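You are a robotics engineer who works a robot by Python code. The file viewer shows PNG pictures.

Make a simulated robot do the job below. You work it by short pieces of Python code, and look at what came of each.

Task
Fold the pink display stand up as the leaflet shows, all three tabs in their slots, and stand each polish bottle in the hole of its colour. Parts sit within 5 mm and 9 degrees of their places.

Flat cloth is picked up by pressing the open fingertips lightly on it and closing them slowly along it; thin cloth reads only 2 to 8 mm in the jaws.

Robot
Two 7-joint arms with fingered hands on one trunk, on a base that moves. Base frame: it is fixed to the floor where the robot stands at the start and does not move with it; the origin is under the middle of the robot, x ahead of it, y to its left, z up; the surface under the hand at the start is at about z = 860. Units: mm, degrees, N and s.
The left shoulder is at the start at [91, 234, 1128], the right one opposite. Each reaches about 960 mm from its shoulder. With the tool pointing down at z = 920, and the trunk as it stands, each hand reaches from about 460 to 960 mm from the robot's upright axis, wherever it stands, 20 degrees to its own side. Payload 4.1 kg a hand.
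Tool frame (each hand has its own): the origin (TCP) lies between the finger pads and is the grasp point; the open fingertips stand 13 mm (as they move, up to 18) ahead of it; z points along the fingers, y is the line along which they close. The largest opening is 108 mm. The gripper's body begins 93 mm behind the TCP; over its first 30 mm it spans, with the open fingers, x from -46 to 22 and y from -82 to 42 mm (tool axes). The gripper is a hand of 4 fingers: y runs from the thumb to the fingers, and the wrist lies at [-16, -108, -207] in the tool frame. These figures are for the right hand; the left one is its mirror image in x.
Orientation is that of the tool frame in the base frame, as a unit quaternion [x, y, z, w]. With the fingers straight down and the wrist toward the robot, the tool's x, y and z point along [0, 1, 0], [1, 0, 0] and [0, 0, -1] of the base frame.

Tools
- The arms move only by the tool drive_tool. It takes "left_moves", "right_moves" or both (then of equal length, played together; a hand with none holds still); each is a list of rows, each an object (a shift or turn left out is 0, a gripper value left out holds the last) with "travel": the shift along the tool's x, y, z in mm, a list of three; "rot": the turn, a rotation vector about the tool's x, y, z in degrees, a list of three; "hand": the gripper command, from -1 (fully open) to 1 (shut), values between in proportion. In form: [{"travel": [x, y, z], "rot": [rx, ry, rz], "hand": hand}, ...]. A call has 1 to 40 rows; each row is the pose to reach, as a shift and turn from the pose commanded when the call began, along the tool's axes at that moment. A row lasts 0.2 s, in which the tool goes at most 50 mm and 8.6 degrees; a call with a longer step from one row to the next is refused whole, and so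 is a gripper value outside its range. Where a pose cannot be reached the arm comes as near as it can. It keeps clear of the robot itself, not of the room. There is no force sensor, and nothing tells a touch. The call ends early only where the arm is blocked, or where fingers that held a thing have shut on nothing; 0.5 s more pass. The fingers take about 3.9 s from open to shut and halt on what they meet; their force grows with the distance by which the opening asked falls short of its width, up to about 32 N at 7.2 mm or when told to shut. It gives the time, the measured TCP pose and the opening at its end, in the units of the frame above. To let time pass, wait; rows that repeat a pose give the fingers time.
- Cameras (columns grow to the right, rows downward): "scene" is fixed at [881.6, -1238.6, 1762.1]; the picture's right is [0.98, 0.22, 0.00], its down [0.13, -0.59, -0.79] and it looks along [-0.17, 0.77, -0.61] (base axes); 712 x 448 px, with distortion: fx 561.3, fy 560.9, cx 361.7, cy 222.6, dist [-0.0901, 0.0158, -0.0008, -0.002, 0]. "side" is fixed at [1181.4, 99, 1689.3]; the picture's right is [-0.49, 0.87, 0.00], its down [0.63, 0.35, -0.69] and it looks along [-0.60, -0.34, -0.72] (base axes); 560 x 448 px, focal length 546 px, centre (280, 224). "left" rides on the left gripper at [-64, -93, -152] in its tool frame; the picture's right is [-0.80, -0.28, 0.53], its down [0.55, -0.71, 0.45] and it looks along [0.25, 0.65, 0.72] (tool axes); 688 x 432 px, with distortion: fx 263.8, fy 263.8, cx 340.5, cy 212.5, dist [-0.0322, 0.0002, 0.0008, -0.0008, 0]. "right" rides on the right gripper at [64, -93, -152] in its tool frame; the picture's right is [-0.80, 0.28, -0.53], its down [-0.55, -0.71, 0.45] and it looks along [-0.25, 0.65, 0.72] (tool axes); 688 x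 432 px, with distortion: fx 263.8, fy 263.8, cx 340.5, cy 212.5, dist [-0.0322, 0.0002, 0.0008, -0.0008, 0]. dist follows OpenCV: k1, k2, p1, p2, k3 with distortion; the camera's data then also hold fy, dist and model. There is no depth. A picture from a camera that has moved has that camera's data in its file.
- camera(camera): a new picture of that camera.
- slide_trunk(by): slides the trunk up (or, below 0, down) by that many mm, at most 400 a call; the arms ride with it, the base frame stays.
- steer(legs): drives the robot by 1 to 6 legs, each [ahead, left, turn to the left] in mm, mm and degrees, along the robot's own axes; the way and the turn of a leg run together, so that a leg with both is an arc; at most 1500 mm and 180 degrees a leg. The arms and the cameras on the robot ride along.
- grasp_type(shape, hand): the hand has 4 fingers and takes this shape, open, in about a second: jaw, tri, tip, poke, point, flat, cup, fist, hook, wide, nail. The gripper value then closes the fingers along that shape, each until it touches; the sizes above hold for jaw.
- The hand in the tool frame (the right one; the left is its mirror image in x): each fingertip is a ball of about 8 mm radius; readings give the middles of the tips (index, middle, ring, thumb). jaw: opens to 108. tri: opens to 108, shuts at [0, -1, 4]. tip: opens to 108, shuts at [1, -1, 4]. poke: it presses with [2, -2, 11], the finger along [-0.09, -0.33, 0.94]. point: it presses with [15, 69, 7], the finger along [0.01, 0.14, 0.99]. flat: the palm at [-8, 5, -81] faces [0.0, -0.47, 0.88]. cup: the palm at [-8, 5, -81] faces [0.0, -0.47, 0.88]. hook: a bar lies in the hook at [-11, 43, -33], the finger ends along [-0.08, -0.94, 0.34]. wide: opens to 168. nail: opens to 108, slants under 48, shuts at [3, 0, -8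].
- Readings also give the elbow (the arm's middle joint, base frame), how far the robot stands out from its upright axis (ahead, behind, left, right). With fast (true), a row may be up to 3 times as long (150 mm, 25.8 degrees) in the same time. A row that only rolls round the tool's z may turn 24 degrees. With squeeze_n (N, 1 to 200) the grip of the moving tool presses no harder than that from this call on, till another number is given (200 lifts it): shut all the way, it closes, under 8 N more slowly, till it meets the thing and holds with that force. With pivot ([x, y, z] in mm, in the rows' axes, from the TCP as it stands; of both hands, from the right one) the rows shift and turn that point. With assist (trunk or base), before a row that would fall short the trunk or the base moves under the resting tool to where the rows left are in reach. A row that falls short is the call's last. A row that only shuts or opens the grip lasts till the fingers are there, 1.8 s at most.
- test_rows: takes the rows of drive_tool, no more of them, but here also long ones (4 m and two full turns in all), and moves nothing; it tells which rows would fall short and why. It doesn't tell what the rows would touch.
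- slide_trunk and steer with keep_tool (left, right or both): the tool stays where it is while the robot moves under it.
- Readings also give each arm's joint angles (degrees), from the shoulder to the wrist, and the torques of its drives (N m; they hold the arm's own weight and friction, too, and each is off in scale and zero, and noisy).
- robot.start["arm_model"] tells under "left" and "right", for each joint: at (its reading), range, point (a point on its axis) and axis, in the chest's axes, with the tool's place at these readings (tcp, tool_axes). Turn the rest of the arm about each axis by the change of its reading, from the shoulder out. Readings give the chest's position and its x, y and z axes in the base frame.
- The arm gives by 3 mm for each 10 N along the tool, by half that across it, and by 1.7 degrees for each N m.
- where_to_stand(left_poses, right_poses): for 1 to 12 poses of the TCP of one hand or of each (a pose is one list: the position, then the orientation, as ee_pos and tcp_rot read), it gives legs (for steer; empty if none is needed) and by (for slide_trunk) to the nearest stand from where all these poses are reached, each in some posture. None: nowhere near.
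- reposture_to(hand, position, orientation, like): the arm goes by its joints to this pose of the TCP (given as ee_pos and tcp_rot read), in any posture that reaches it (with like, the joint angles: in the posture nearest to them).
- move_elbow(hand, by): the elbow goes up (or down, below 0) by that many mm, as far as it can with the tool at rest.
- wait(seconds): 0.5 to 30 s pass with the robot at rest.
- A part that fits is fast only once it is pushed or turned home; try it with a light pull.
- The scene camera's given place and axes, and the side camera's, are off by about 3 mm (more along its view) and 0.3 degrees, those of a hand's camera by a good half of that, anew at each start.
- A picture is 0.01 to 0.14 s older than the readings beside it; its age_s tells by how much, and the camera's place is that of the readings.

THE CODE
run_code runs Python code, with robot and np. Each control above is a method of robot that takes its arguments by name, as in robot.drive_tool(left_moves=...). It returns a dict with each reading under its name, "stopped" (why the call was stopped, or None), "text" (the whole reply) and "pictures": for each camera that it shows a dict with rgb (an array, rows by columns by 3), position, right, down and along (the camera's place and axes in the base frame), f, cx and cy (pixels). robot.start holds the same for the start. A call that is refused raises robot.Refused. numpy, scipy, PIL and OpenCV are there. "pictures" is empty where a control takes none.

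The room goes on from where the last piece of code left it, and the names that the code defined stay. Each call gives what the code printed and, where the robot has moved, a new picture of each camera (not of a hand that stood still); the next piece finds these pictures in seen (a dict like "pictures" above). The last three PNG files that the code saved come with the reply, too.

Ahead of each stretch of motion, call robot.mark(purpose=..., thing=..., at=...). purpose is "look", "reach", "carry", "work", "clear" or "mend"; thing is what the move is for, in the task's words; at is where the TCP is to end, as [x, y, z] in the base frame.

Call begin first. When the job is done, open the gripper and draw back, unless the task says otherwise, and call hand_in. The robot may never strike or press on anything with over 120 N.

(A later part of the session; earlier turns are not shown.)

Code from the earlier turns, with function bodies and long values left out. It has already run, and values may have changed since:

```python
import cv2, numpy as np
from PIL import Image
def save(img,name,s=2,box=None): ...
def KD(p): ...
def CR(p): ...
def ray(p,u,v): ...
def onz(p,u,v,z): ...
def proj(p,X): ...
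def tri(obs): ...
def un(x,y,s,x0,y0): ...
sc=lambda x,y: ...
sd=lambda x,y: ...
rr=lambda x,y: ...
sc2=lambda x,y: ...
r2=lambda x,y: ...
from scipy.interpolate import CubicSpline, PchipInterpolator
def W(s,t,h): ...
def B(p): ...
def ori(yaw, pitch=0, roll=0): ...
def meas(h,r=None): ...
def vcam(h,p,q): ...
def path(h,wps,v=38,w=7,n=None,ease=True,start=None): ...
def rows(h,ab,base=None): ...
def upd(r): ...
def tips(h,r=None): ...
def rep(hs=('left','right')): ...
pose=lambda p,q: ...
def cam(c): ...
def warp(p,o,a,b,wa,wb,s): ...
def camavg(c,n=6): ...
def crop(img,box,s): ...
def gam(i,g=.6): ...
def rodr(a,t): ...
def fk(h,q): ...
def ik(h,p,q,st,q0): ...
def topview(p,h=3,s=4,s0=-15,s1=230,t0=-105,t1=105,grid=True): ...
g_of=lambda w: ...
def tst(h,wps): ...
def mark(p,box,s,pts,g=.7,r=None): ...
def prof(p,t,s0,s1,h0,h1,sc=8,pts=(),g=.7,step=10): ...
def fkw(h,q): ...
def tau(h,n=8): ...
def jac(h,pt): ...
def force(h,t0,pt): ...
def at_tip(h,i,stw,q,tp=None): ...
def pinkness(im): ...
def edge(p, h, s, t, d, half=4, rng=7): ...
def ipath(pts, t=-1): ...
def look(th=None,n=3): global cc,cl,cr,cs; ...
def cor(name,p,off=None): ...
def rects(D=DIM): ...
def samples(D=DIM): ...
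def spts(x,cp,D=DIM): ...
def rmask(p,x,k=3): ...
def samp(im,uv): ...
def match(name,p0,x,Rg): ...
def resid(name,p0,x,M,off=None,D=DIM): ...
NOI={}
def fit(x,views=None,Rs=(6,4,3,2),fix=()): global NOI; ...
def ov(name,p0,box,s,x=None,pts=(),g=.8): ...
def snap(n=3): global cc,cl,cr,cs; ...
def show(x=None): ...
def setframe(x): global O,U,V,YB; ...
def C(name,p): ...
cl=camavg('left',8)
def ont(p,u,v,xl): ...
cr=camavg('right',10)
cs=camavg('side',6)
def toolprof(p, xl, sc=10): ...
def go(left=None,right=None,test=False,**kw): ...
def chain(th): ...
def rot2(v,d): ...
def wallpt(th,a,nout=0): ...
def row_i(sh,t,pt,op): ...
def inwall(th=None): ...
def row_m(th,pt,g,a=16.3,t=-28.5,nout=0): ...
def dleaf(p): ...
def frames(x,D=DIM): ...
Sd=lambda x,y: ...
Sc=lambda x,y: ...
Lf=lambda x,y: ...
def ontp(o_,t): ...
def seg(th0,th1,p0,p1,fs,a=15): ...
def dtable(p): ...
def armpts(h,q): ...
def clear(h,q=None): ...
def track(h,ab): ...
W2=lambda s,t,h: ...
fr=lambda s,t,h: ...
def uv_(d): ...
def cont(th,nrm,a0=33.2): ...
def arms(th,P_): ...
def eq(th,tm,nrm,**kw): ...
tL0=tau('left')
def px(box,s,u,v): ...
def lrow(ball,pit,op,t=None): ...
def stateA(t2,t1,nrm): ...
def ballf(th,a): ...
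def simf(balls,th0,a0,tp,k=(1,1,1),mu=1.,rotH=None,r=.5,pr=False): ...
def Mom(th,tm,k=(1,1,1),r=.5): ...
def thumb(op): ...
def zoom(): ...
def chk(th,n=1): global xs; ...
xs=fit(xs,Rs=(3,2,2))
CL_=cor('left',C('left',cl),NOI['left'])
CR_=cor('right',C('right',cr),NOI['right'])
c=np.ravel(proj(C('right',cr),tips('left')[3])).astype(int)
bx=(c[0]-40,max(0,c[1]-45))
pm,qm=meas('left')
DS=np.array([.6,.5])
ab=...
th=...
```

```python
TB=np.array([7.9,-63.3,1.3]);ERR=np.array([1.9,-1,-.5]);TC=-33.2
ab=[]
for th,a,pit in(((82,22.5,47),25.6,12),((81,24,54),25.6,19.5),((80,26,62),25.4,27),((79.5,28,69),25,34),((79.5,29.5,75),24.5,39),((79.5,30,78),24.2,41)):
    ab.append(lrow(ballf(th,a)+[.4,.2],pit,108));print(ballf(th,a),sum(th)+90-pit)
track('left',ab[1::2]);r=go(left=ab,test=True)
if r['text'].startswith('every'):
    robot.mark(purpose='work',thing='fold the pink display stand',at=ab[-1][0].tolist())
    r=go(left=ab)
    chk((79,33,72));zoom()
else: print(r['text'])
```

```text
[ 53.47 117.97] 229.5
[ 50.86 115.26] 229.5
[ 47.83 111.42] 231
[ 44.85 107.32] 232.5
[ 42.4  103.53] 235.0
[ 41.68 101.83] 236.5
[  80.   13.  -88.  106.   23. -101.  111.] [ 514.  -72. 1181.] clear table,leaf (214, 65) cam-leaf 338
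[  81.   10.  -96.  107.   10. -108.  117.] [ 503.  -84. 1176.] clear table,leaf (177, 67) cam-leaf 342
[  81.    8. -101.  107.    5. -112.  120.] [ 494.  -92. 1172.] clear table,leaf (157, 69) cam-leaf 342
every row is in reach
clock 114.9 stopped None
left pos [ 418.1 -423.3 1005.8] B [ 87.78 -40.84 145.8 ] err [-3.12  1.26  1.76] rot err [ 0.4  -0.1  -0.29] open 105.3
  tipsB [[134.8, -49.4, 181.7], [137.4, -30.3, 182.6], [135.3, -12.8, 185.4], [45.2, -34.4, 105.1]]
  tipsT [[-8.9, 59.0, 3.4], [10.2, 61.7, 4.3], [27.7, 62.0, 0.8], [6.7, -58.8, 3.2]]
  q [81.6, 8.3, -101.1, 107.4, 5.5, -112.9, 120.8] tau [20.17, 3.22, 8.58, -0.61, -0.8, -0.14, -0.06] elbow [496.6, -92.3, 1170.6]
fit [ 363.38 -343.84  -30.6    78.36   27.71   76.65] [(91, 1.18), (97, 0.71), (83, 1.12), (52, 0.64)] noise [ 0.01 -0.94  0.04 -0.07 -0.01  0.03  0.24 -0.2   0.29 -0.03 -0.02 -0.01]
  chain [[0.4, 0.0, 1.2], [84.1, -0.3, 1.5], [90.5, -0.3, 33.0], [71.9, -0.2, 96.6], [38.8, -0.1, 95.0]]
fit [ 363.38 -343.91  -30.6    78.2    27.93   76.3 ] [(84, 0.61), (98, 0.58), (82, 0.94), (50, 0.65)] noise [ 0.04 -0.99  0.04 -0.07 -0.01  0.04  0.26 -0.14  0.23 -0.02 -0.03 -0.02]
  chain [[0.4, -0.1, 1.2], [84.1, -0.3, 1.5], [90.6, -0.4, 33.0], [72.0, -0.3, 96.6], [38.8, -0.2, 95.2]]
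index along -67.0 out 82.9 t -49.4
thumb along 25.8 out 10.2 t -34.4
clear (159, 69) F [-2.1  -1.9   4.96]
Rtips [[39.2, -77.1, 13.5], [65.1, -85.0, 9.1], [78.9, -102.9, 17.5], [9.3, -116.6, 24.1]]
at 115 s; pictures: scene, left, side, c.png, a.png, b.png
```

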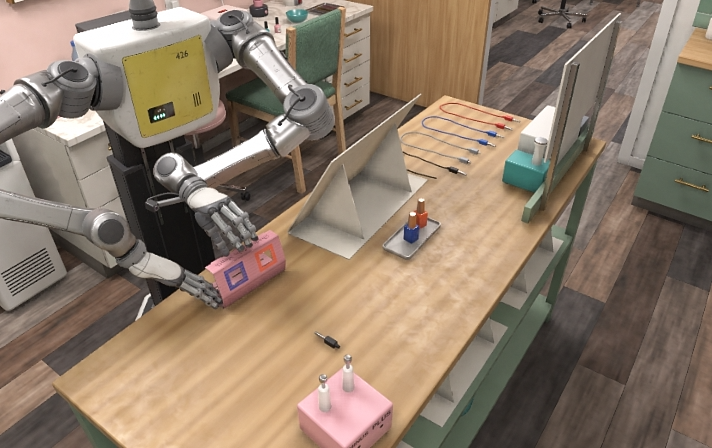

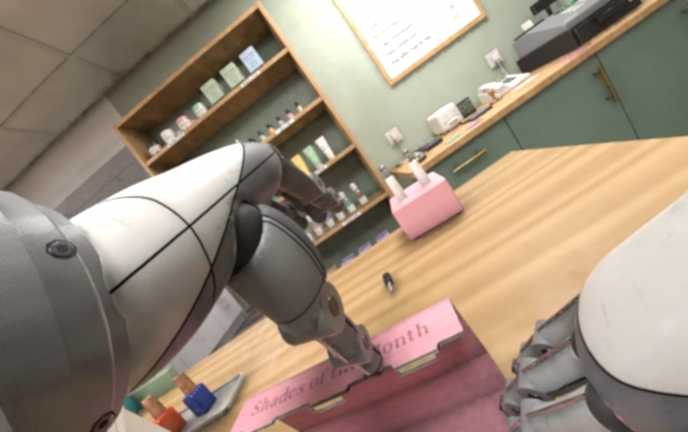

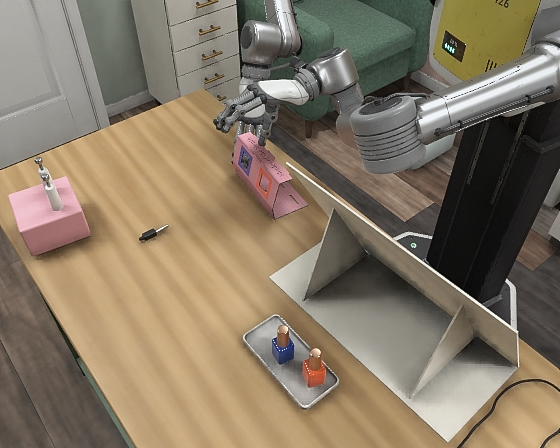

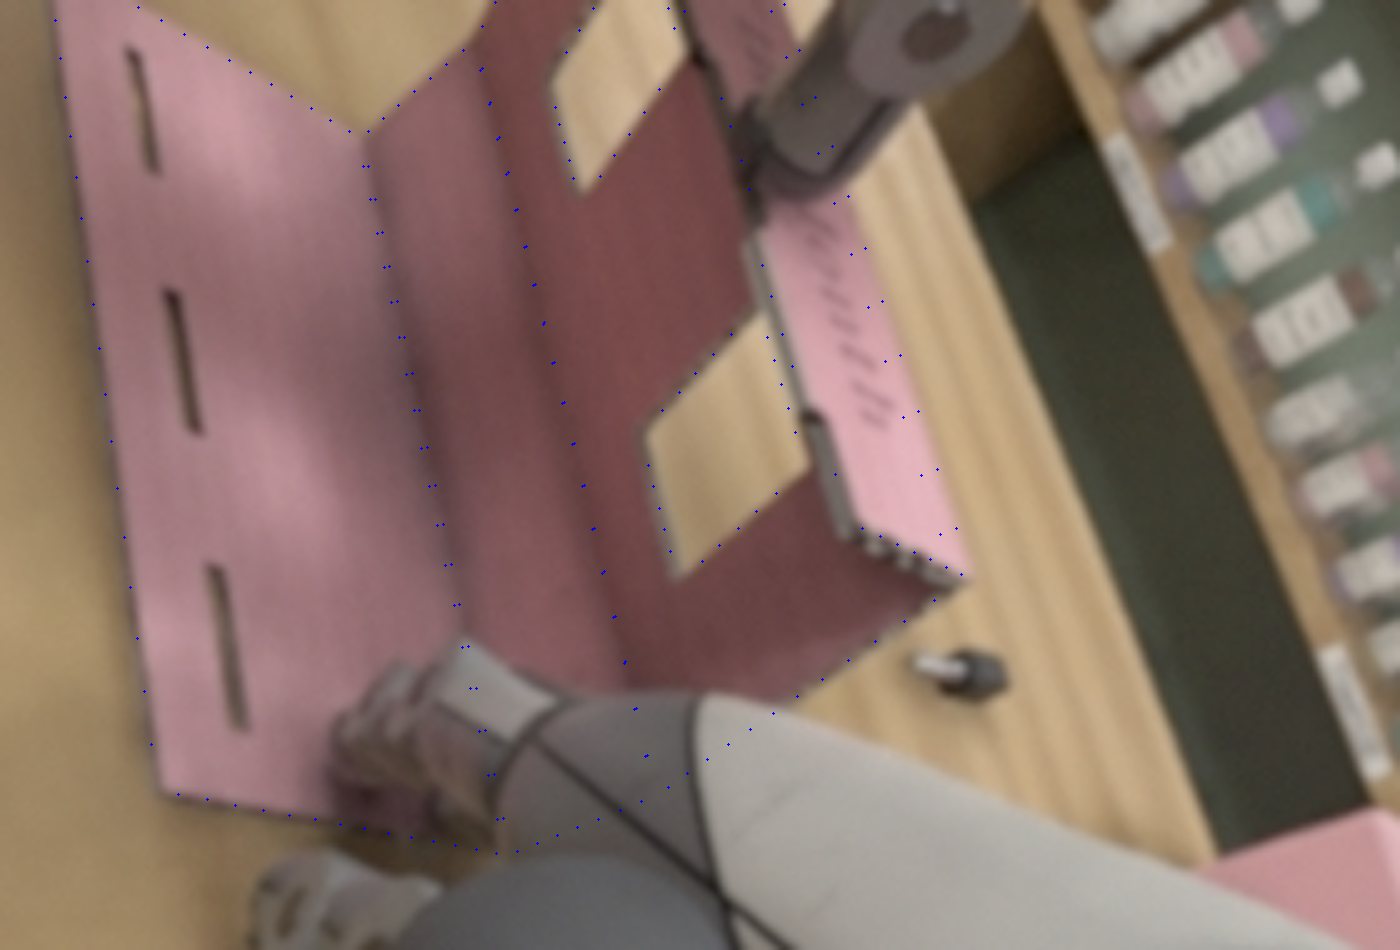

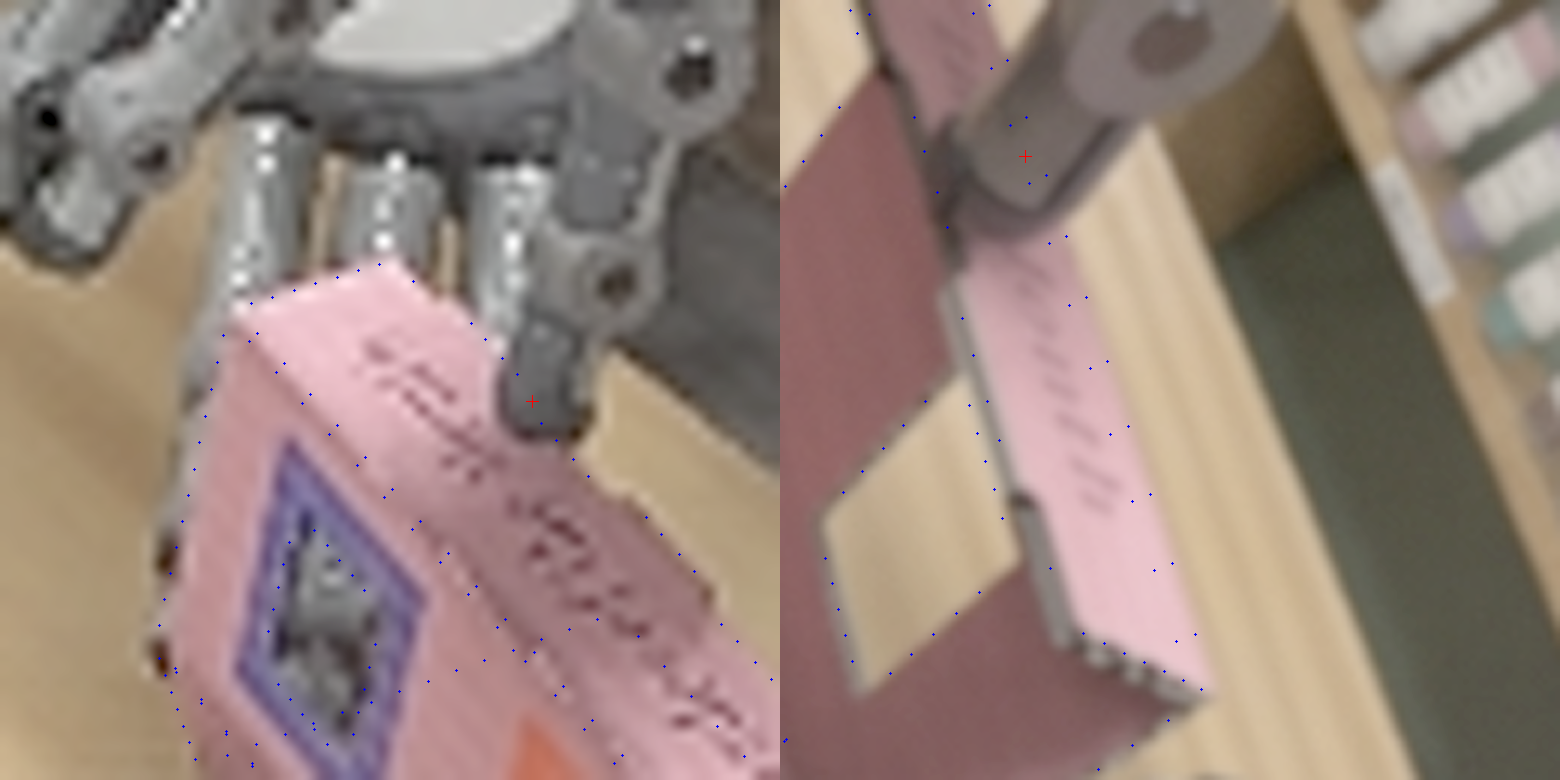

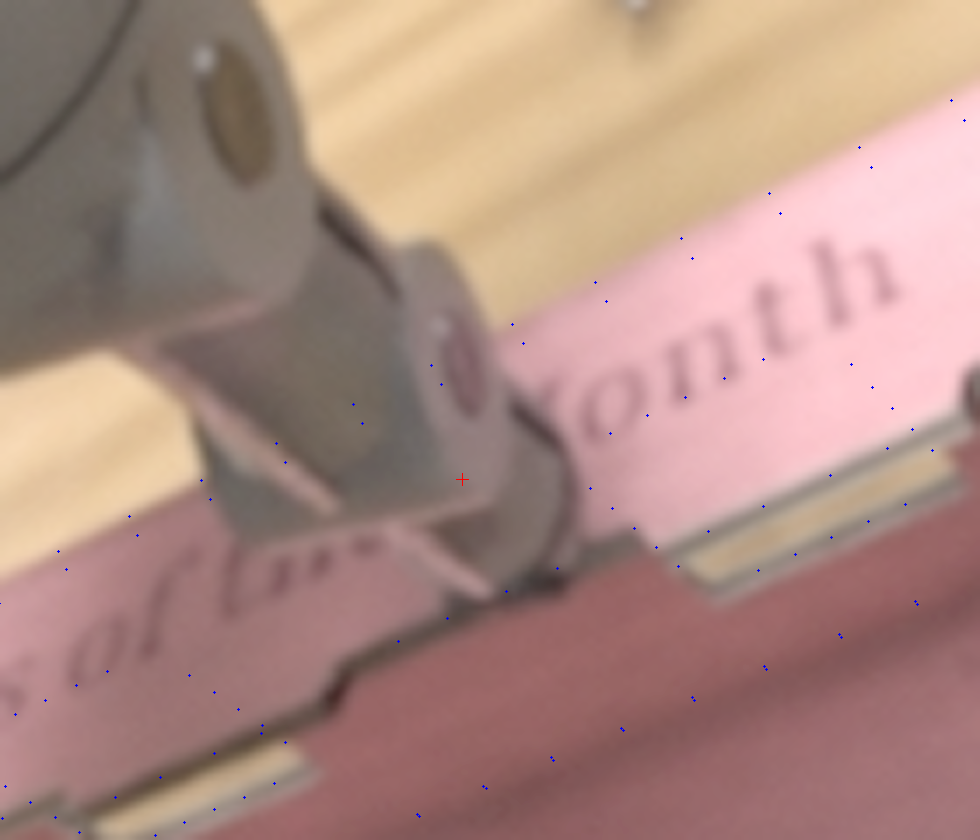

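```python
def thumb(op):
    u=op/108;return np.array([1+6.3*u,-10-52*u,3-.5*u+12*u*(1-u)])
ERR=np.array([2.8,-1,-1.2]);TC=-34.3
K=np.array([(0,78.2,28,76.3,25.8,41,108),(3,77,30,89,24.5,41,95),(6,76,32,98,23.3,40,80),(9,80,39,92,23,38,65),(13,83,52,88,22,35.5,45),(16,84,61,86,21,34,31),(17,84,62,86,21,34,30)])
fK=PchipInterpolator(K[:,0],K[:,1:])
ab=[]
for i in range(1,18):
    v=fK(i);ab.append(lrow(ballf(v[:3],v[3])+[.7,.2],v[4],v[5]))
fin=[lrow(ballf(th,a),34,30) for th,a in(((86,78,86),18),((89,91,89),15))]
track('left',ab[4::4]+fin);tst('left',[x[:2] for x in ab+fin])
```

```text
[  81.    8. -102.  106.    5. -113.  121.] [ 491.  -92. 1164.] clear table,leaf (148, 68) cam-leaf 340
[  79.    7. -102.  108.    6. -114.  122.] [ 487.  -92. 1151.] clear table,leaf (154, 66) cam-leaf 343
[  81.    5. -106.  110.   11. -115.  128.] [ 480. -101. 1159.] clear table,leaf (157, 71) cam-leaf 344
[  80.    4. -108.  110.   12. -115.  130.] [ 476. -104. 1153.] clear table,leaf (152, 71) cam-leaf 344
[  78.    3. -110.  108.   11. -115.  132.] [ 470. -104. 1139.] clear table,leaf (138, 70) cam-leaf 339
[  77.    2. -112.  106.   10. -113.  133.] [ 466. -103. 1129.] clear table,leaf (124, 68) cam-leaf 333
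every row is in reach
left fingertips at the last pose, as now bent (base frame): [[406.0, -423.0, 924.0], [418.0, -408.0, 926.0], [425.0, -391.0, 929.0], [329.0, -360.0, 859.0]]
at 115 s; pictures: scene, side
```

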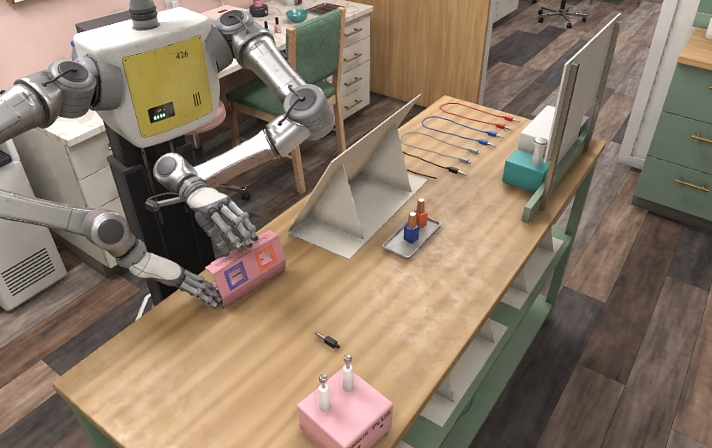

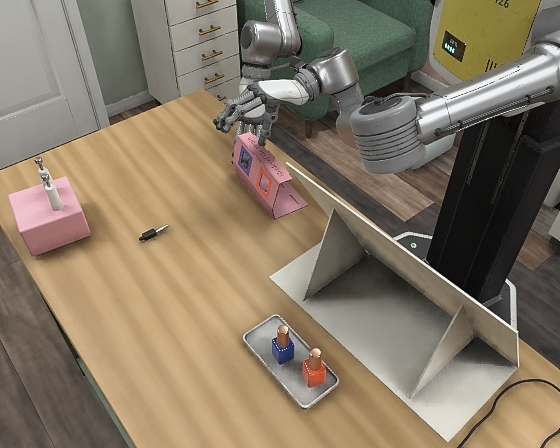

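```python
def thumb(op):
    u=op/108;return np.array([1+6*u,-10-50*u,3+12*u*(1-u)])
K=np.array([(0,78.2,28,76.3,25.8,41,108),(3,77,30,89,24,40,95),(6,76.5,33,98,22.5,38,80)])
fK=PchipInterpolator(K[:,0],K[:,1:])
ab=[]
for i in range(1,7):
    v=fK(i);ab.append(lrow(ballf(v[:3],v[3])+[.7,.2],v[4],v[5]))
print(ballf(v[:3],v[3]),thumb(v[5]))
robot.mark(purpose='work',thing='fold the pink display stand',at=ab[-1][0].tolist())
r=go(left=ab)
chk(v[:3]);zoom()
```

```text
[43.99 93.19] [  5.44 -47.04   5.3 ]
clock 116.6 stopped None
left pos [ 411.4 -417.4  986.4] B [ 79.02 -39.14 126.4 ] err [-2.27  1.6   1.07] rot err [-0.04 -0.29  0.03] open 97.3
  tipsB [[121.8, -47.8, 152.9], [125.1, -28.9, 157.2], [120.8, -12.2, 158.7], [46.2, -33.4, 94.1]]
  tipsT [[-8.6, 50.0, 5.5], [10.3, 55.3, 4.1], [27.0, 52.8, 0.2], [5.7, -45.8, 5.2]]
  q [79.7, 8.0, -101.2, 107.7, 5.7, -112.5, 120.8] tau [20.74, 3.24, 8.98, 0.36, -1.23, -0.17, -0.03] elbow [495.2, -90.3, 1158.1]
fit [ 361.99 -342.76  -31.26   61.7    11.2    60.2 ] [(43, 1.24), (62, 0.91), (83, 0.79), (73, 0.87)] noise [-0.21 -0.32 -3.33 -0.02  0.07 -0.03 -0.85 -0.86  0.25 -0.07  0.06  0.08]
  chain [[-1.4, 0.2, 1.2], [82.3, -1.0, 1.4], [97.5, -1.3, 29.6], [116.8, -1.5, 93.0], [94.1, -1.2, 117.3]]
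fit [ 361.97 -342.92  -31.45   62.21   10.16   46.9 ] [(40, 1.5), (62, 0.6), (86, 0.79), (84, 0.97)] noise [ 0.08 -0.38 -3.76 -0.03  0.04  0.03 -0.83 -0.59  0.16 -0.04  0.04  0.05]
  chain [[-1.3, 0.1, 1.2], [82.3, -1.5, 1.4], [97.3, -1.7, 29.8], [117.2, -2.1, 92.9], [101.0, -1.8, 121.9]]
index along 50.9 out 32.7 t -47.8
thumb along 36.6 out -62.0 t -33.4
clear (155, 66) F [-1.34 -1.23  3.2 ]
Rtips [[39.1, -77.5, 13.1], [64.8, -83.8, 7.8], [78.8, -103.3, 17.2], [9.2, -116.9, 23.8]]
at 118 s; pictures: scene, left, side, c.png, a.png, b.png
```

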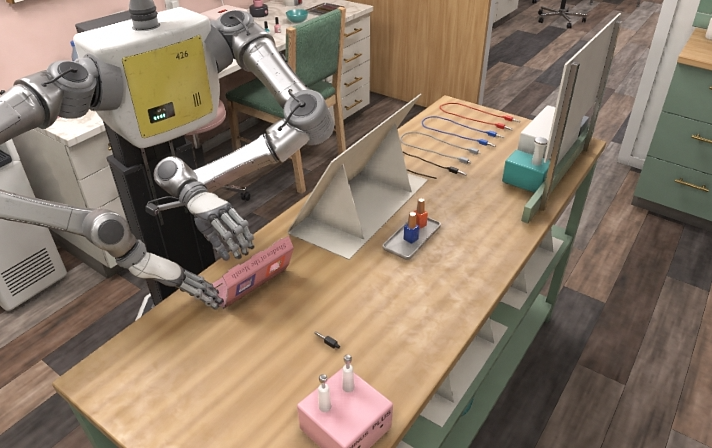

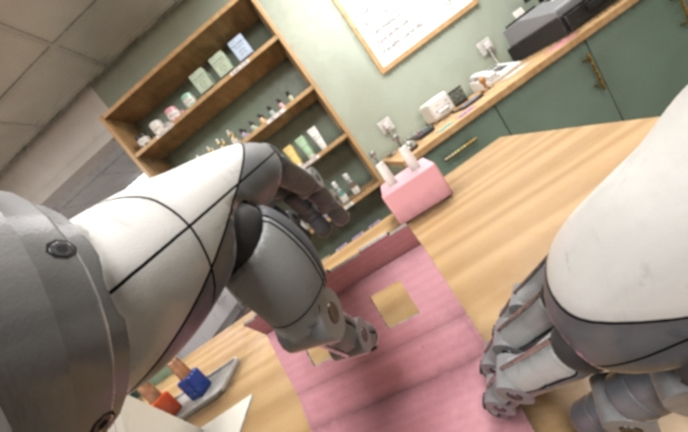

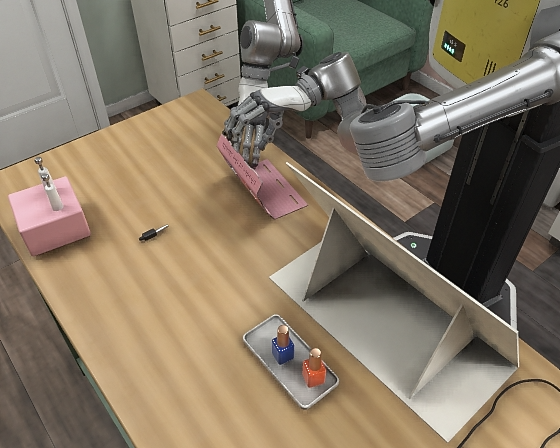

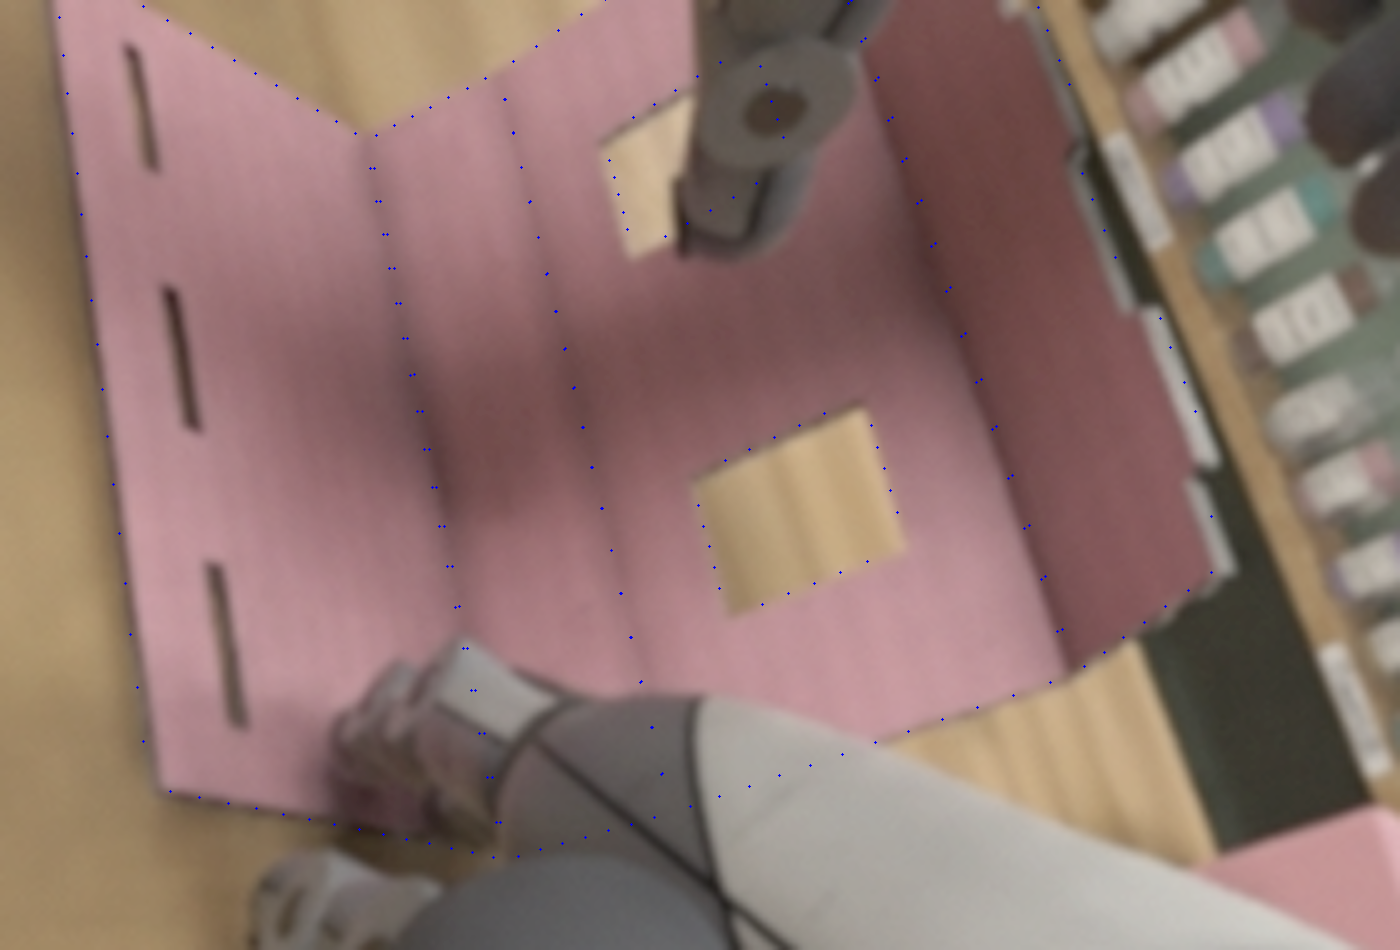

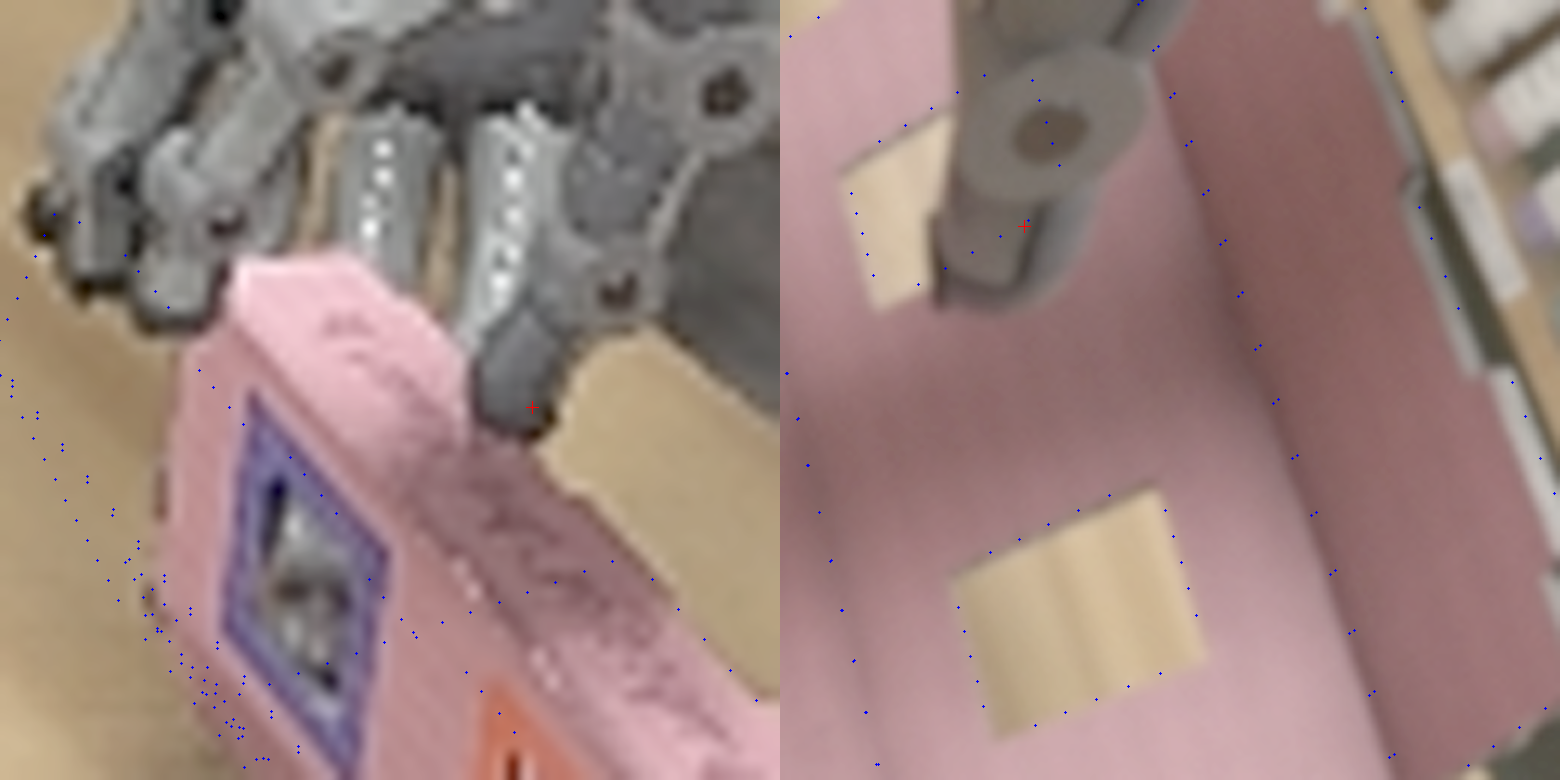

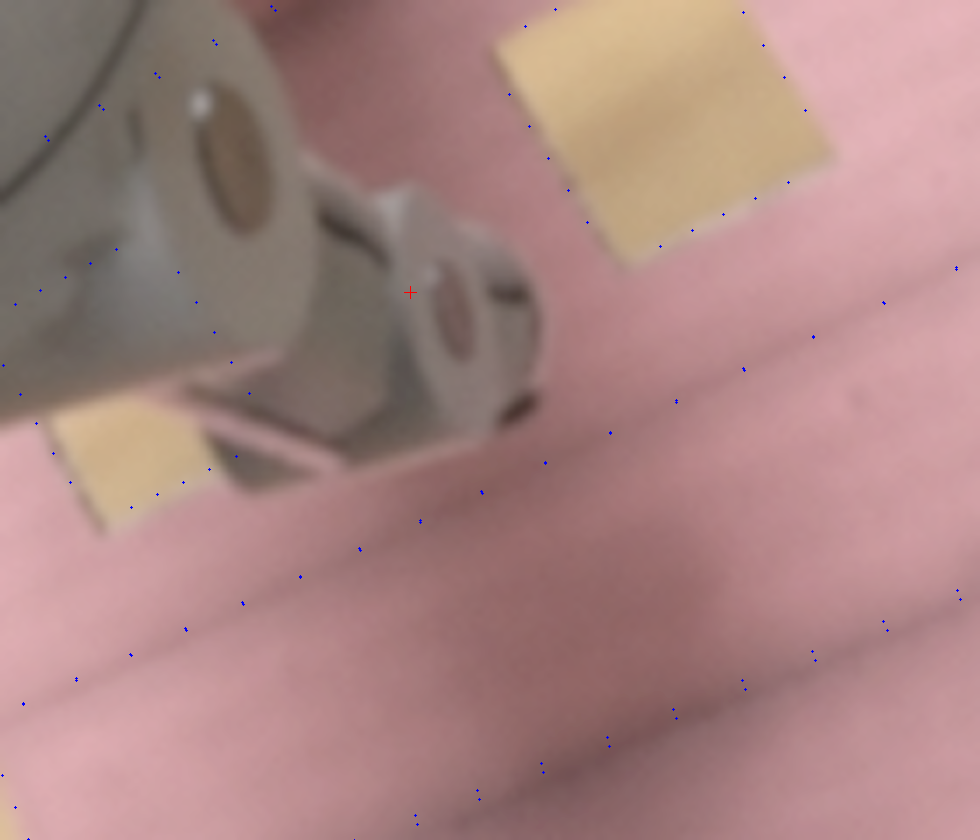

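```python
x_=fit(np.r_[363,-343.7,-30.45,78,32,92],views=[('side',cs)],fix=(0,1,2),Rs=(5,4,3,2));inwall(x_[3:])
Image.fromarray(ov('side',cs,(200,100,330,230),7,x_,pts=[tips('left')[3]])).save('d.png')
snap(2);xs=fit(np.r_[363,-343.7,-30.45,60,13,46]);xs=fit(xs);show(xs);Image.open('d.png').save('b.png')
```

```text
fit [ 363.   -343.7   -30.45   76.66   22.9    96.32] [(99, 0.6)] noise [0. 0. 0. 0. 0. 0. 0. 0. 0. 0. 0. 0.]
  chain [[-0.0, -0.1, 1.2], [83.7, -0.1, 1.5], [91.1, -0.1, 32.7], [79.7, -0.1, 98.1], [47.8, -0.1, 89.0]]
index along -55.7 out 41.8 t -47.8
thumb along 33.1 out 5.9 t -33.4
fit [ 363.24 -343.2   -30.78   58.75   10.68   45.81] [(49, 0.84), (90, 0.43), (88, 0.59), (79, 0.53)] noise [-0.24 -0.57 -0.87 -0.03  0.11 -0.05  0.04 -0.42  0.17 -0.07  0.01 -0.05]
  chain [[-0.1, 0.5, 1.2], [83.6, -0.1, 1.4], [100.2, -0.2, 28.8], [123.4, -0.3, 90.8], [109.2, -0.2, 120.9]]
fit [ 363.26 -343.21  -30.78   58.83   10.59   45.93] [(49, 0.85), (90, 0.44), (88, 0.59), (80, 0.53)] noise [-0.25 -0.59 -0.88 -0.03  0.11 -0.05  0.04 -0.43  0.17 -0.07  0.01 -0.05]
  chain [[-0.0, 0.5, 1.2], [83.6, -0.1, 1.4], [100.2, -0.2, 28.8], [123.4, -0.3, 90.8], [109.2, -0.2, 120.8]]
at 118 s; pictures: a.png, c.png, b.png
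```

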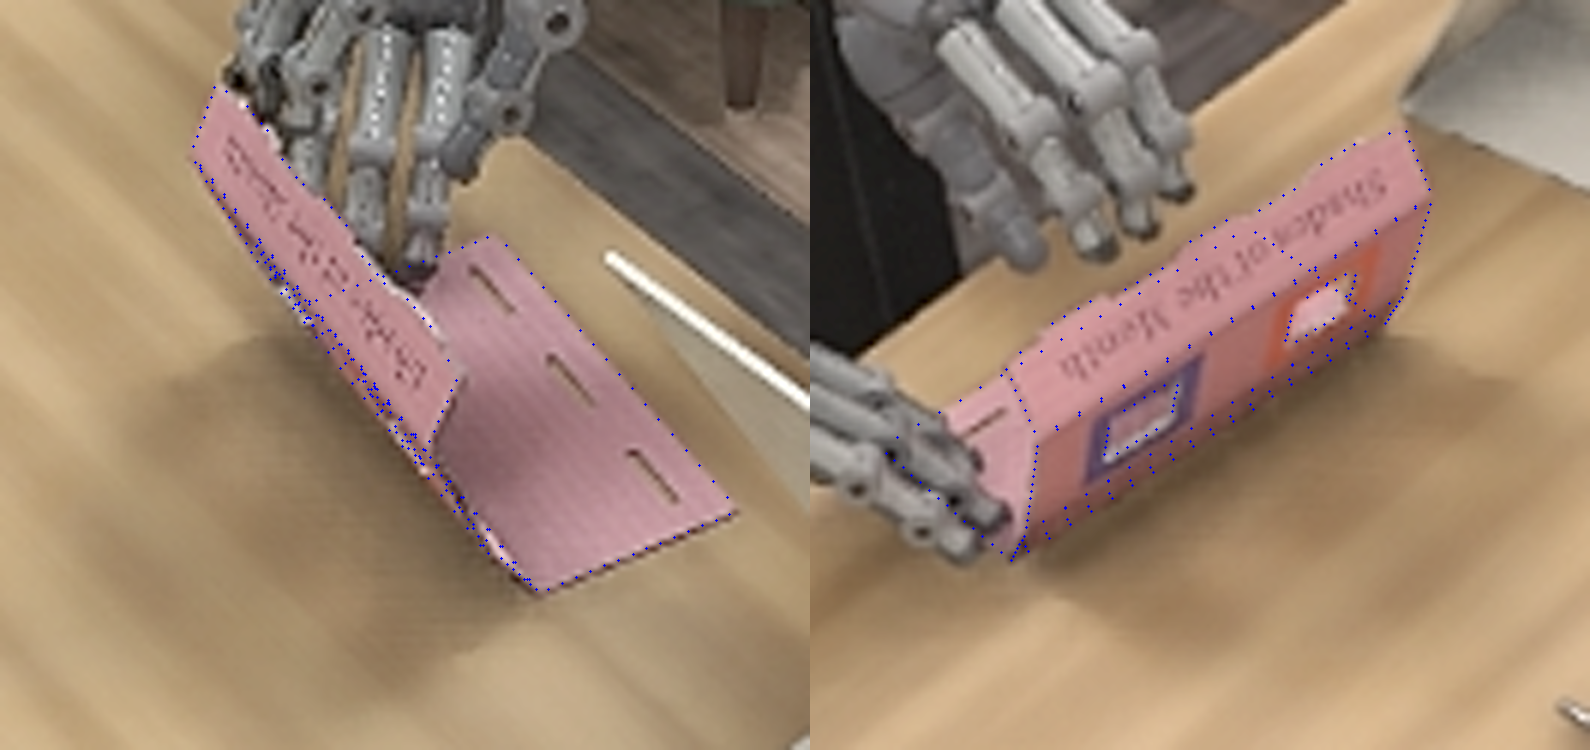

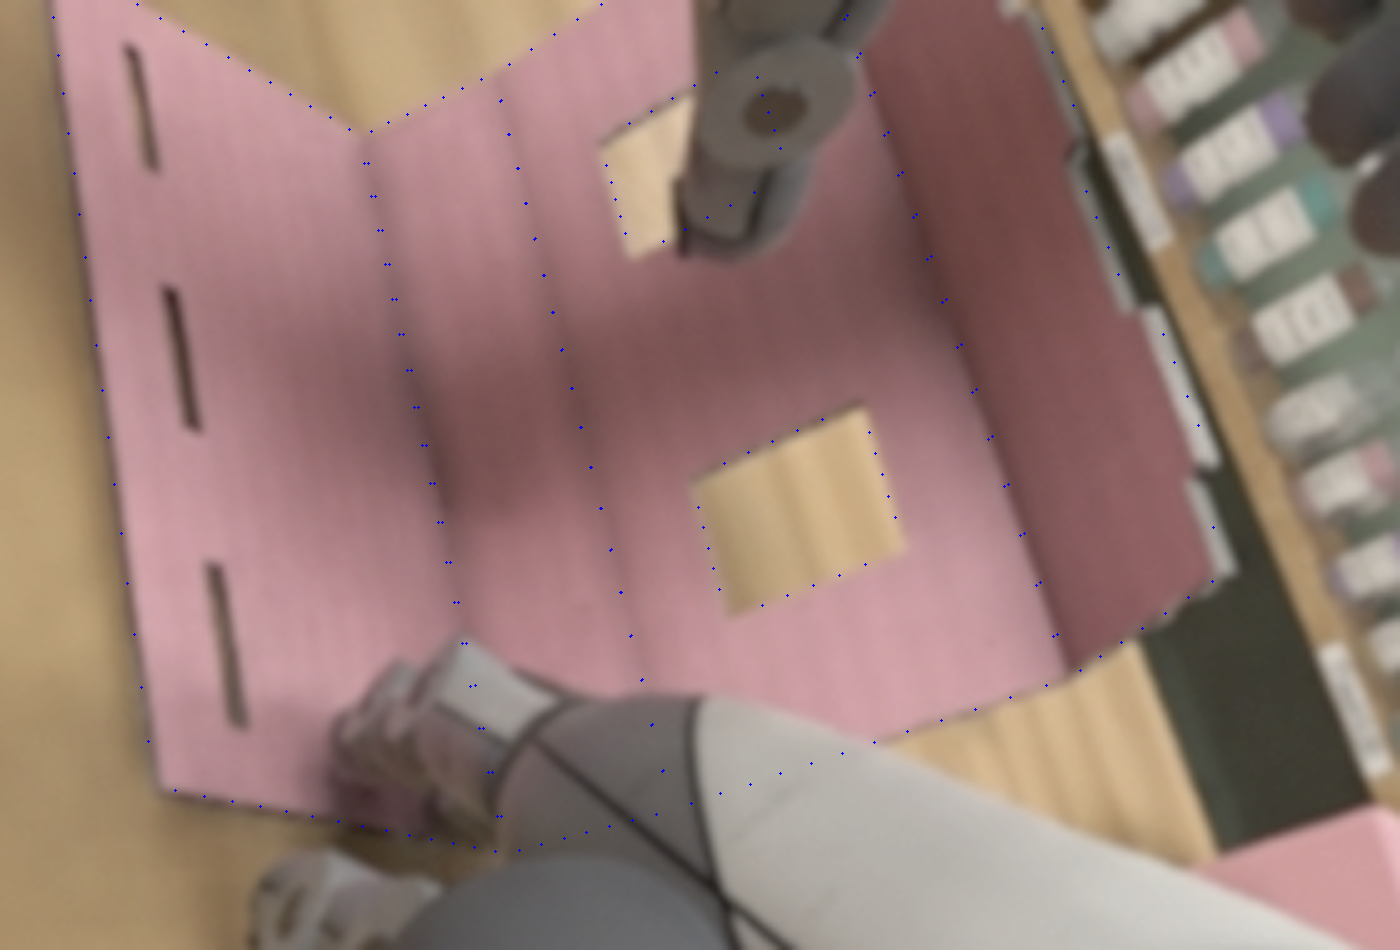

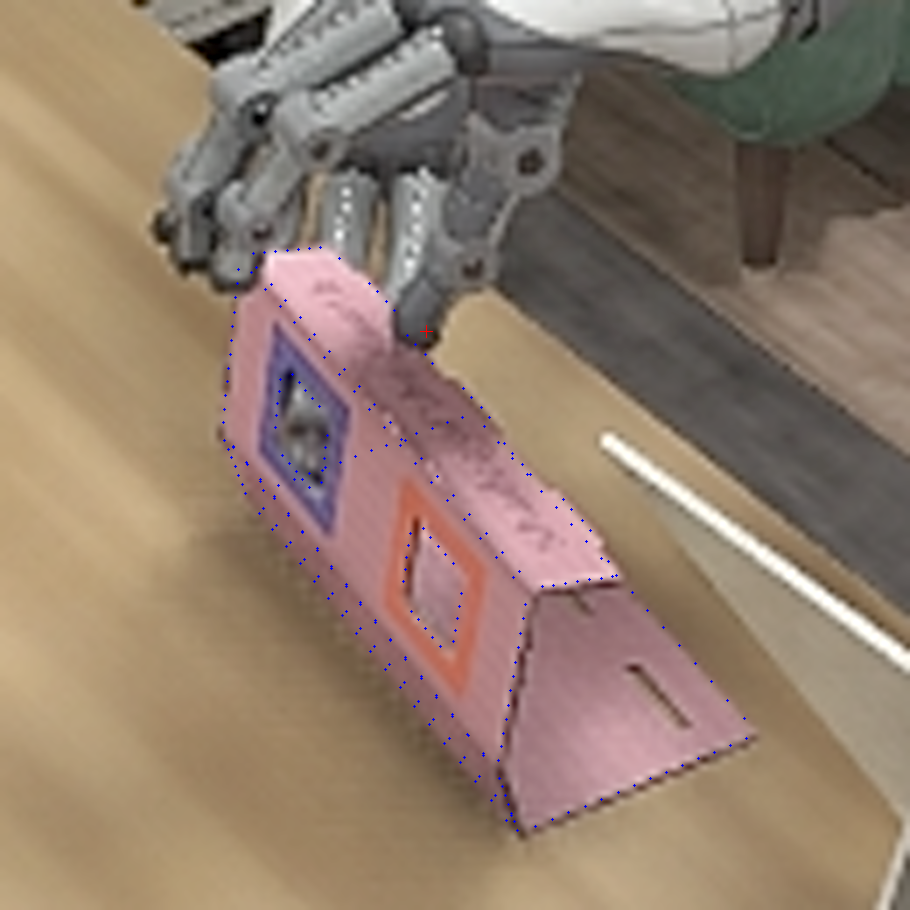

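```python
TB=np.array([7.8,-60.5,2.2])
def thumb(op): return TB+np.array([0,.5*(108-op),0])
ERR=np.array([1.5,-.5,0]);TC=-33.5
th=xs[3:].copy();DS=np.array([.5,.5])
wps=[lrow((52,120),27,100),lrow((82,140),5,108),lrow((114,137),-14,108),lrow(wallpt(th,31,14.5)+DS,-21,108)]
ab=path('left',wps,n=11)
go(left=ab,test=True)
robot.mark(purpose='mend',thing='front wall of the pink display stand',at=ab[-1][0].tolist())
r=go(left=ab)
chk(th);zoom()
```

```text
every row is in reach
clock 120.5 stopped None
left pos [ 497.4 -472.   966. ] B [180.83 -42.72 106.  ] err [-1.23 -0.92  0.48] rot err [ 0.19 -0.38 -0.14] open 105.5
  tipsB [[236.7, -51.7, 79.6], [237.0, -32.8, 80.0], [238.5, -14.4, 84.0], [123.0, -35.8, 125.8]]
  tipsT [[-9.1, 61.6, 4.5], [9.8, 61.8, 3.9], [28.2, 61.8, -0.5], [7.1, -61.1, 2.4]]
  q [81.8, 8.6, -70.7, 71.2, 63.5, -86.1, 78.9] tau [28.38, 5.95, 9.24, 0.22, -1.59, 0.26, -0.11] elbow [499.1, -93.3, 1190.5]
fit [ 362.6  -343.75  -30.61   58.37   10.29   47.35] [(32, 1.18), (83, 0.7), (95, 0.45), (37, 0.35)] noise [ 0.18  0.49 -0.33  0.03 -0.09 -0.05  0.19 -0.78  0.28 -0.11  0.03  0.  ]
  chain [[-0.3, -0.3, 1.2], [83.3, -0.6, 1.4], [100.1, -0.7, 28.7], [124.1, -0.8, 90.4], [109.6, -0.7, 120.2]]
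fit [ 362.58 -343.74  -30.62   58.34   10.33   47.  ] [(33, 1.06), (81, 0.54), (95, 0.44), (38, 0.36)] noise [ 0.19  0.5  -0.3   0.02 -0.1  -0.05  0.18 -0.76  0.27 -0.11  0.03 -0.  ]
  chain [[-0.4, -0.3, 1.2], [83.3, -0.6, 1.4], [100.1, -0.7, 28.7], [124.1, -0.8, 90.4], [109.7, -0.7, 120.3]]
index along -58.2 out 97.1 t -51.7
thumb along 32.8 out 14.6 t -35.8
clear (245, 63) F [-1.78  1.05 -2.57]
Rtips [[39.4, -77.6, 12.9], [66.3, -84.9, 7.3], [79.1, -103.3, 17.0], [9.5, -117.0, 23.6]]
at 120 s; pictures: scene, left, side, c.png, a.png, b.png
```

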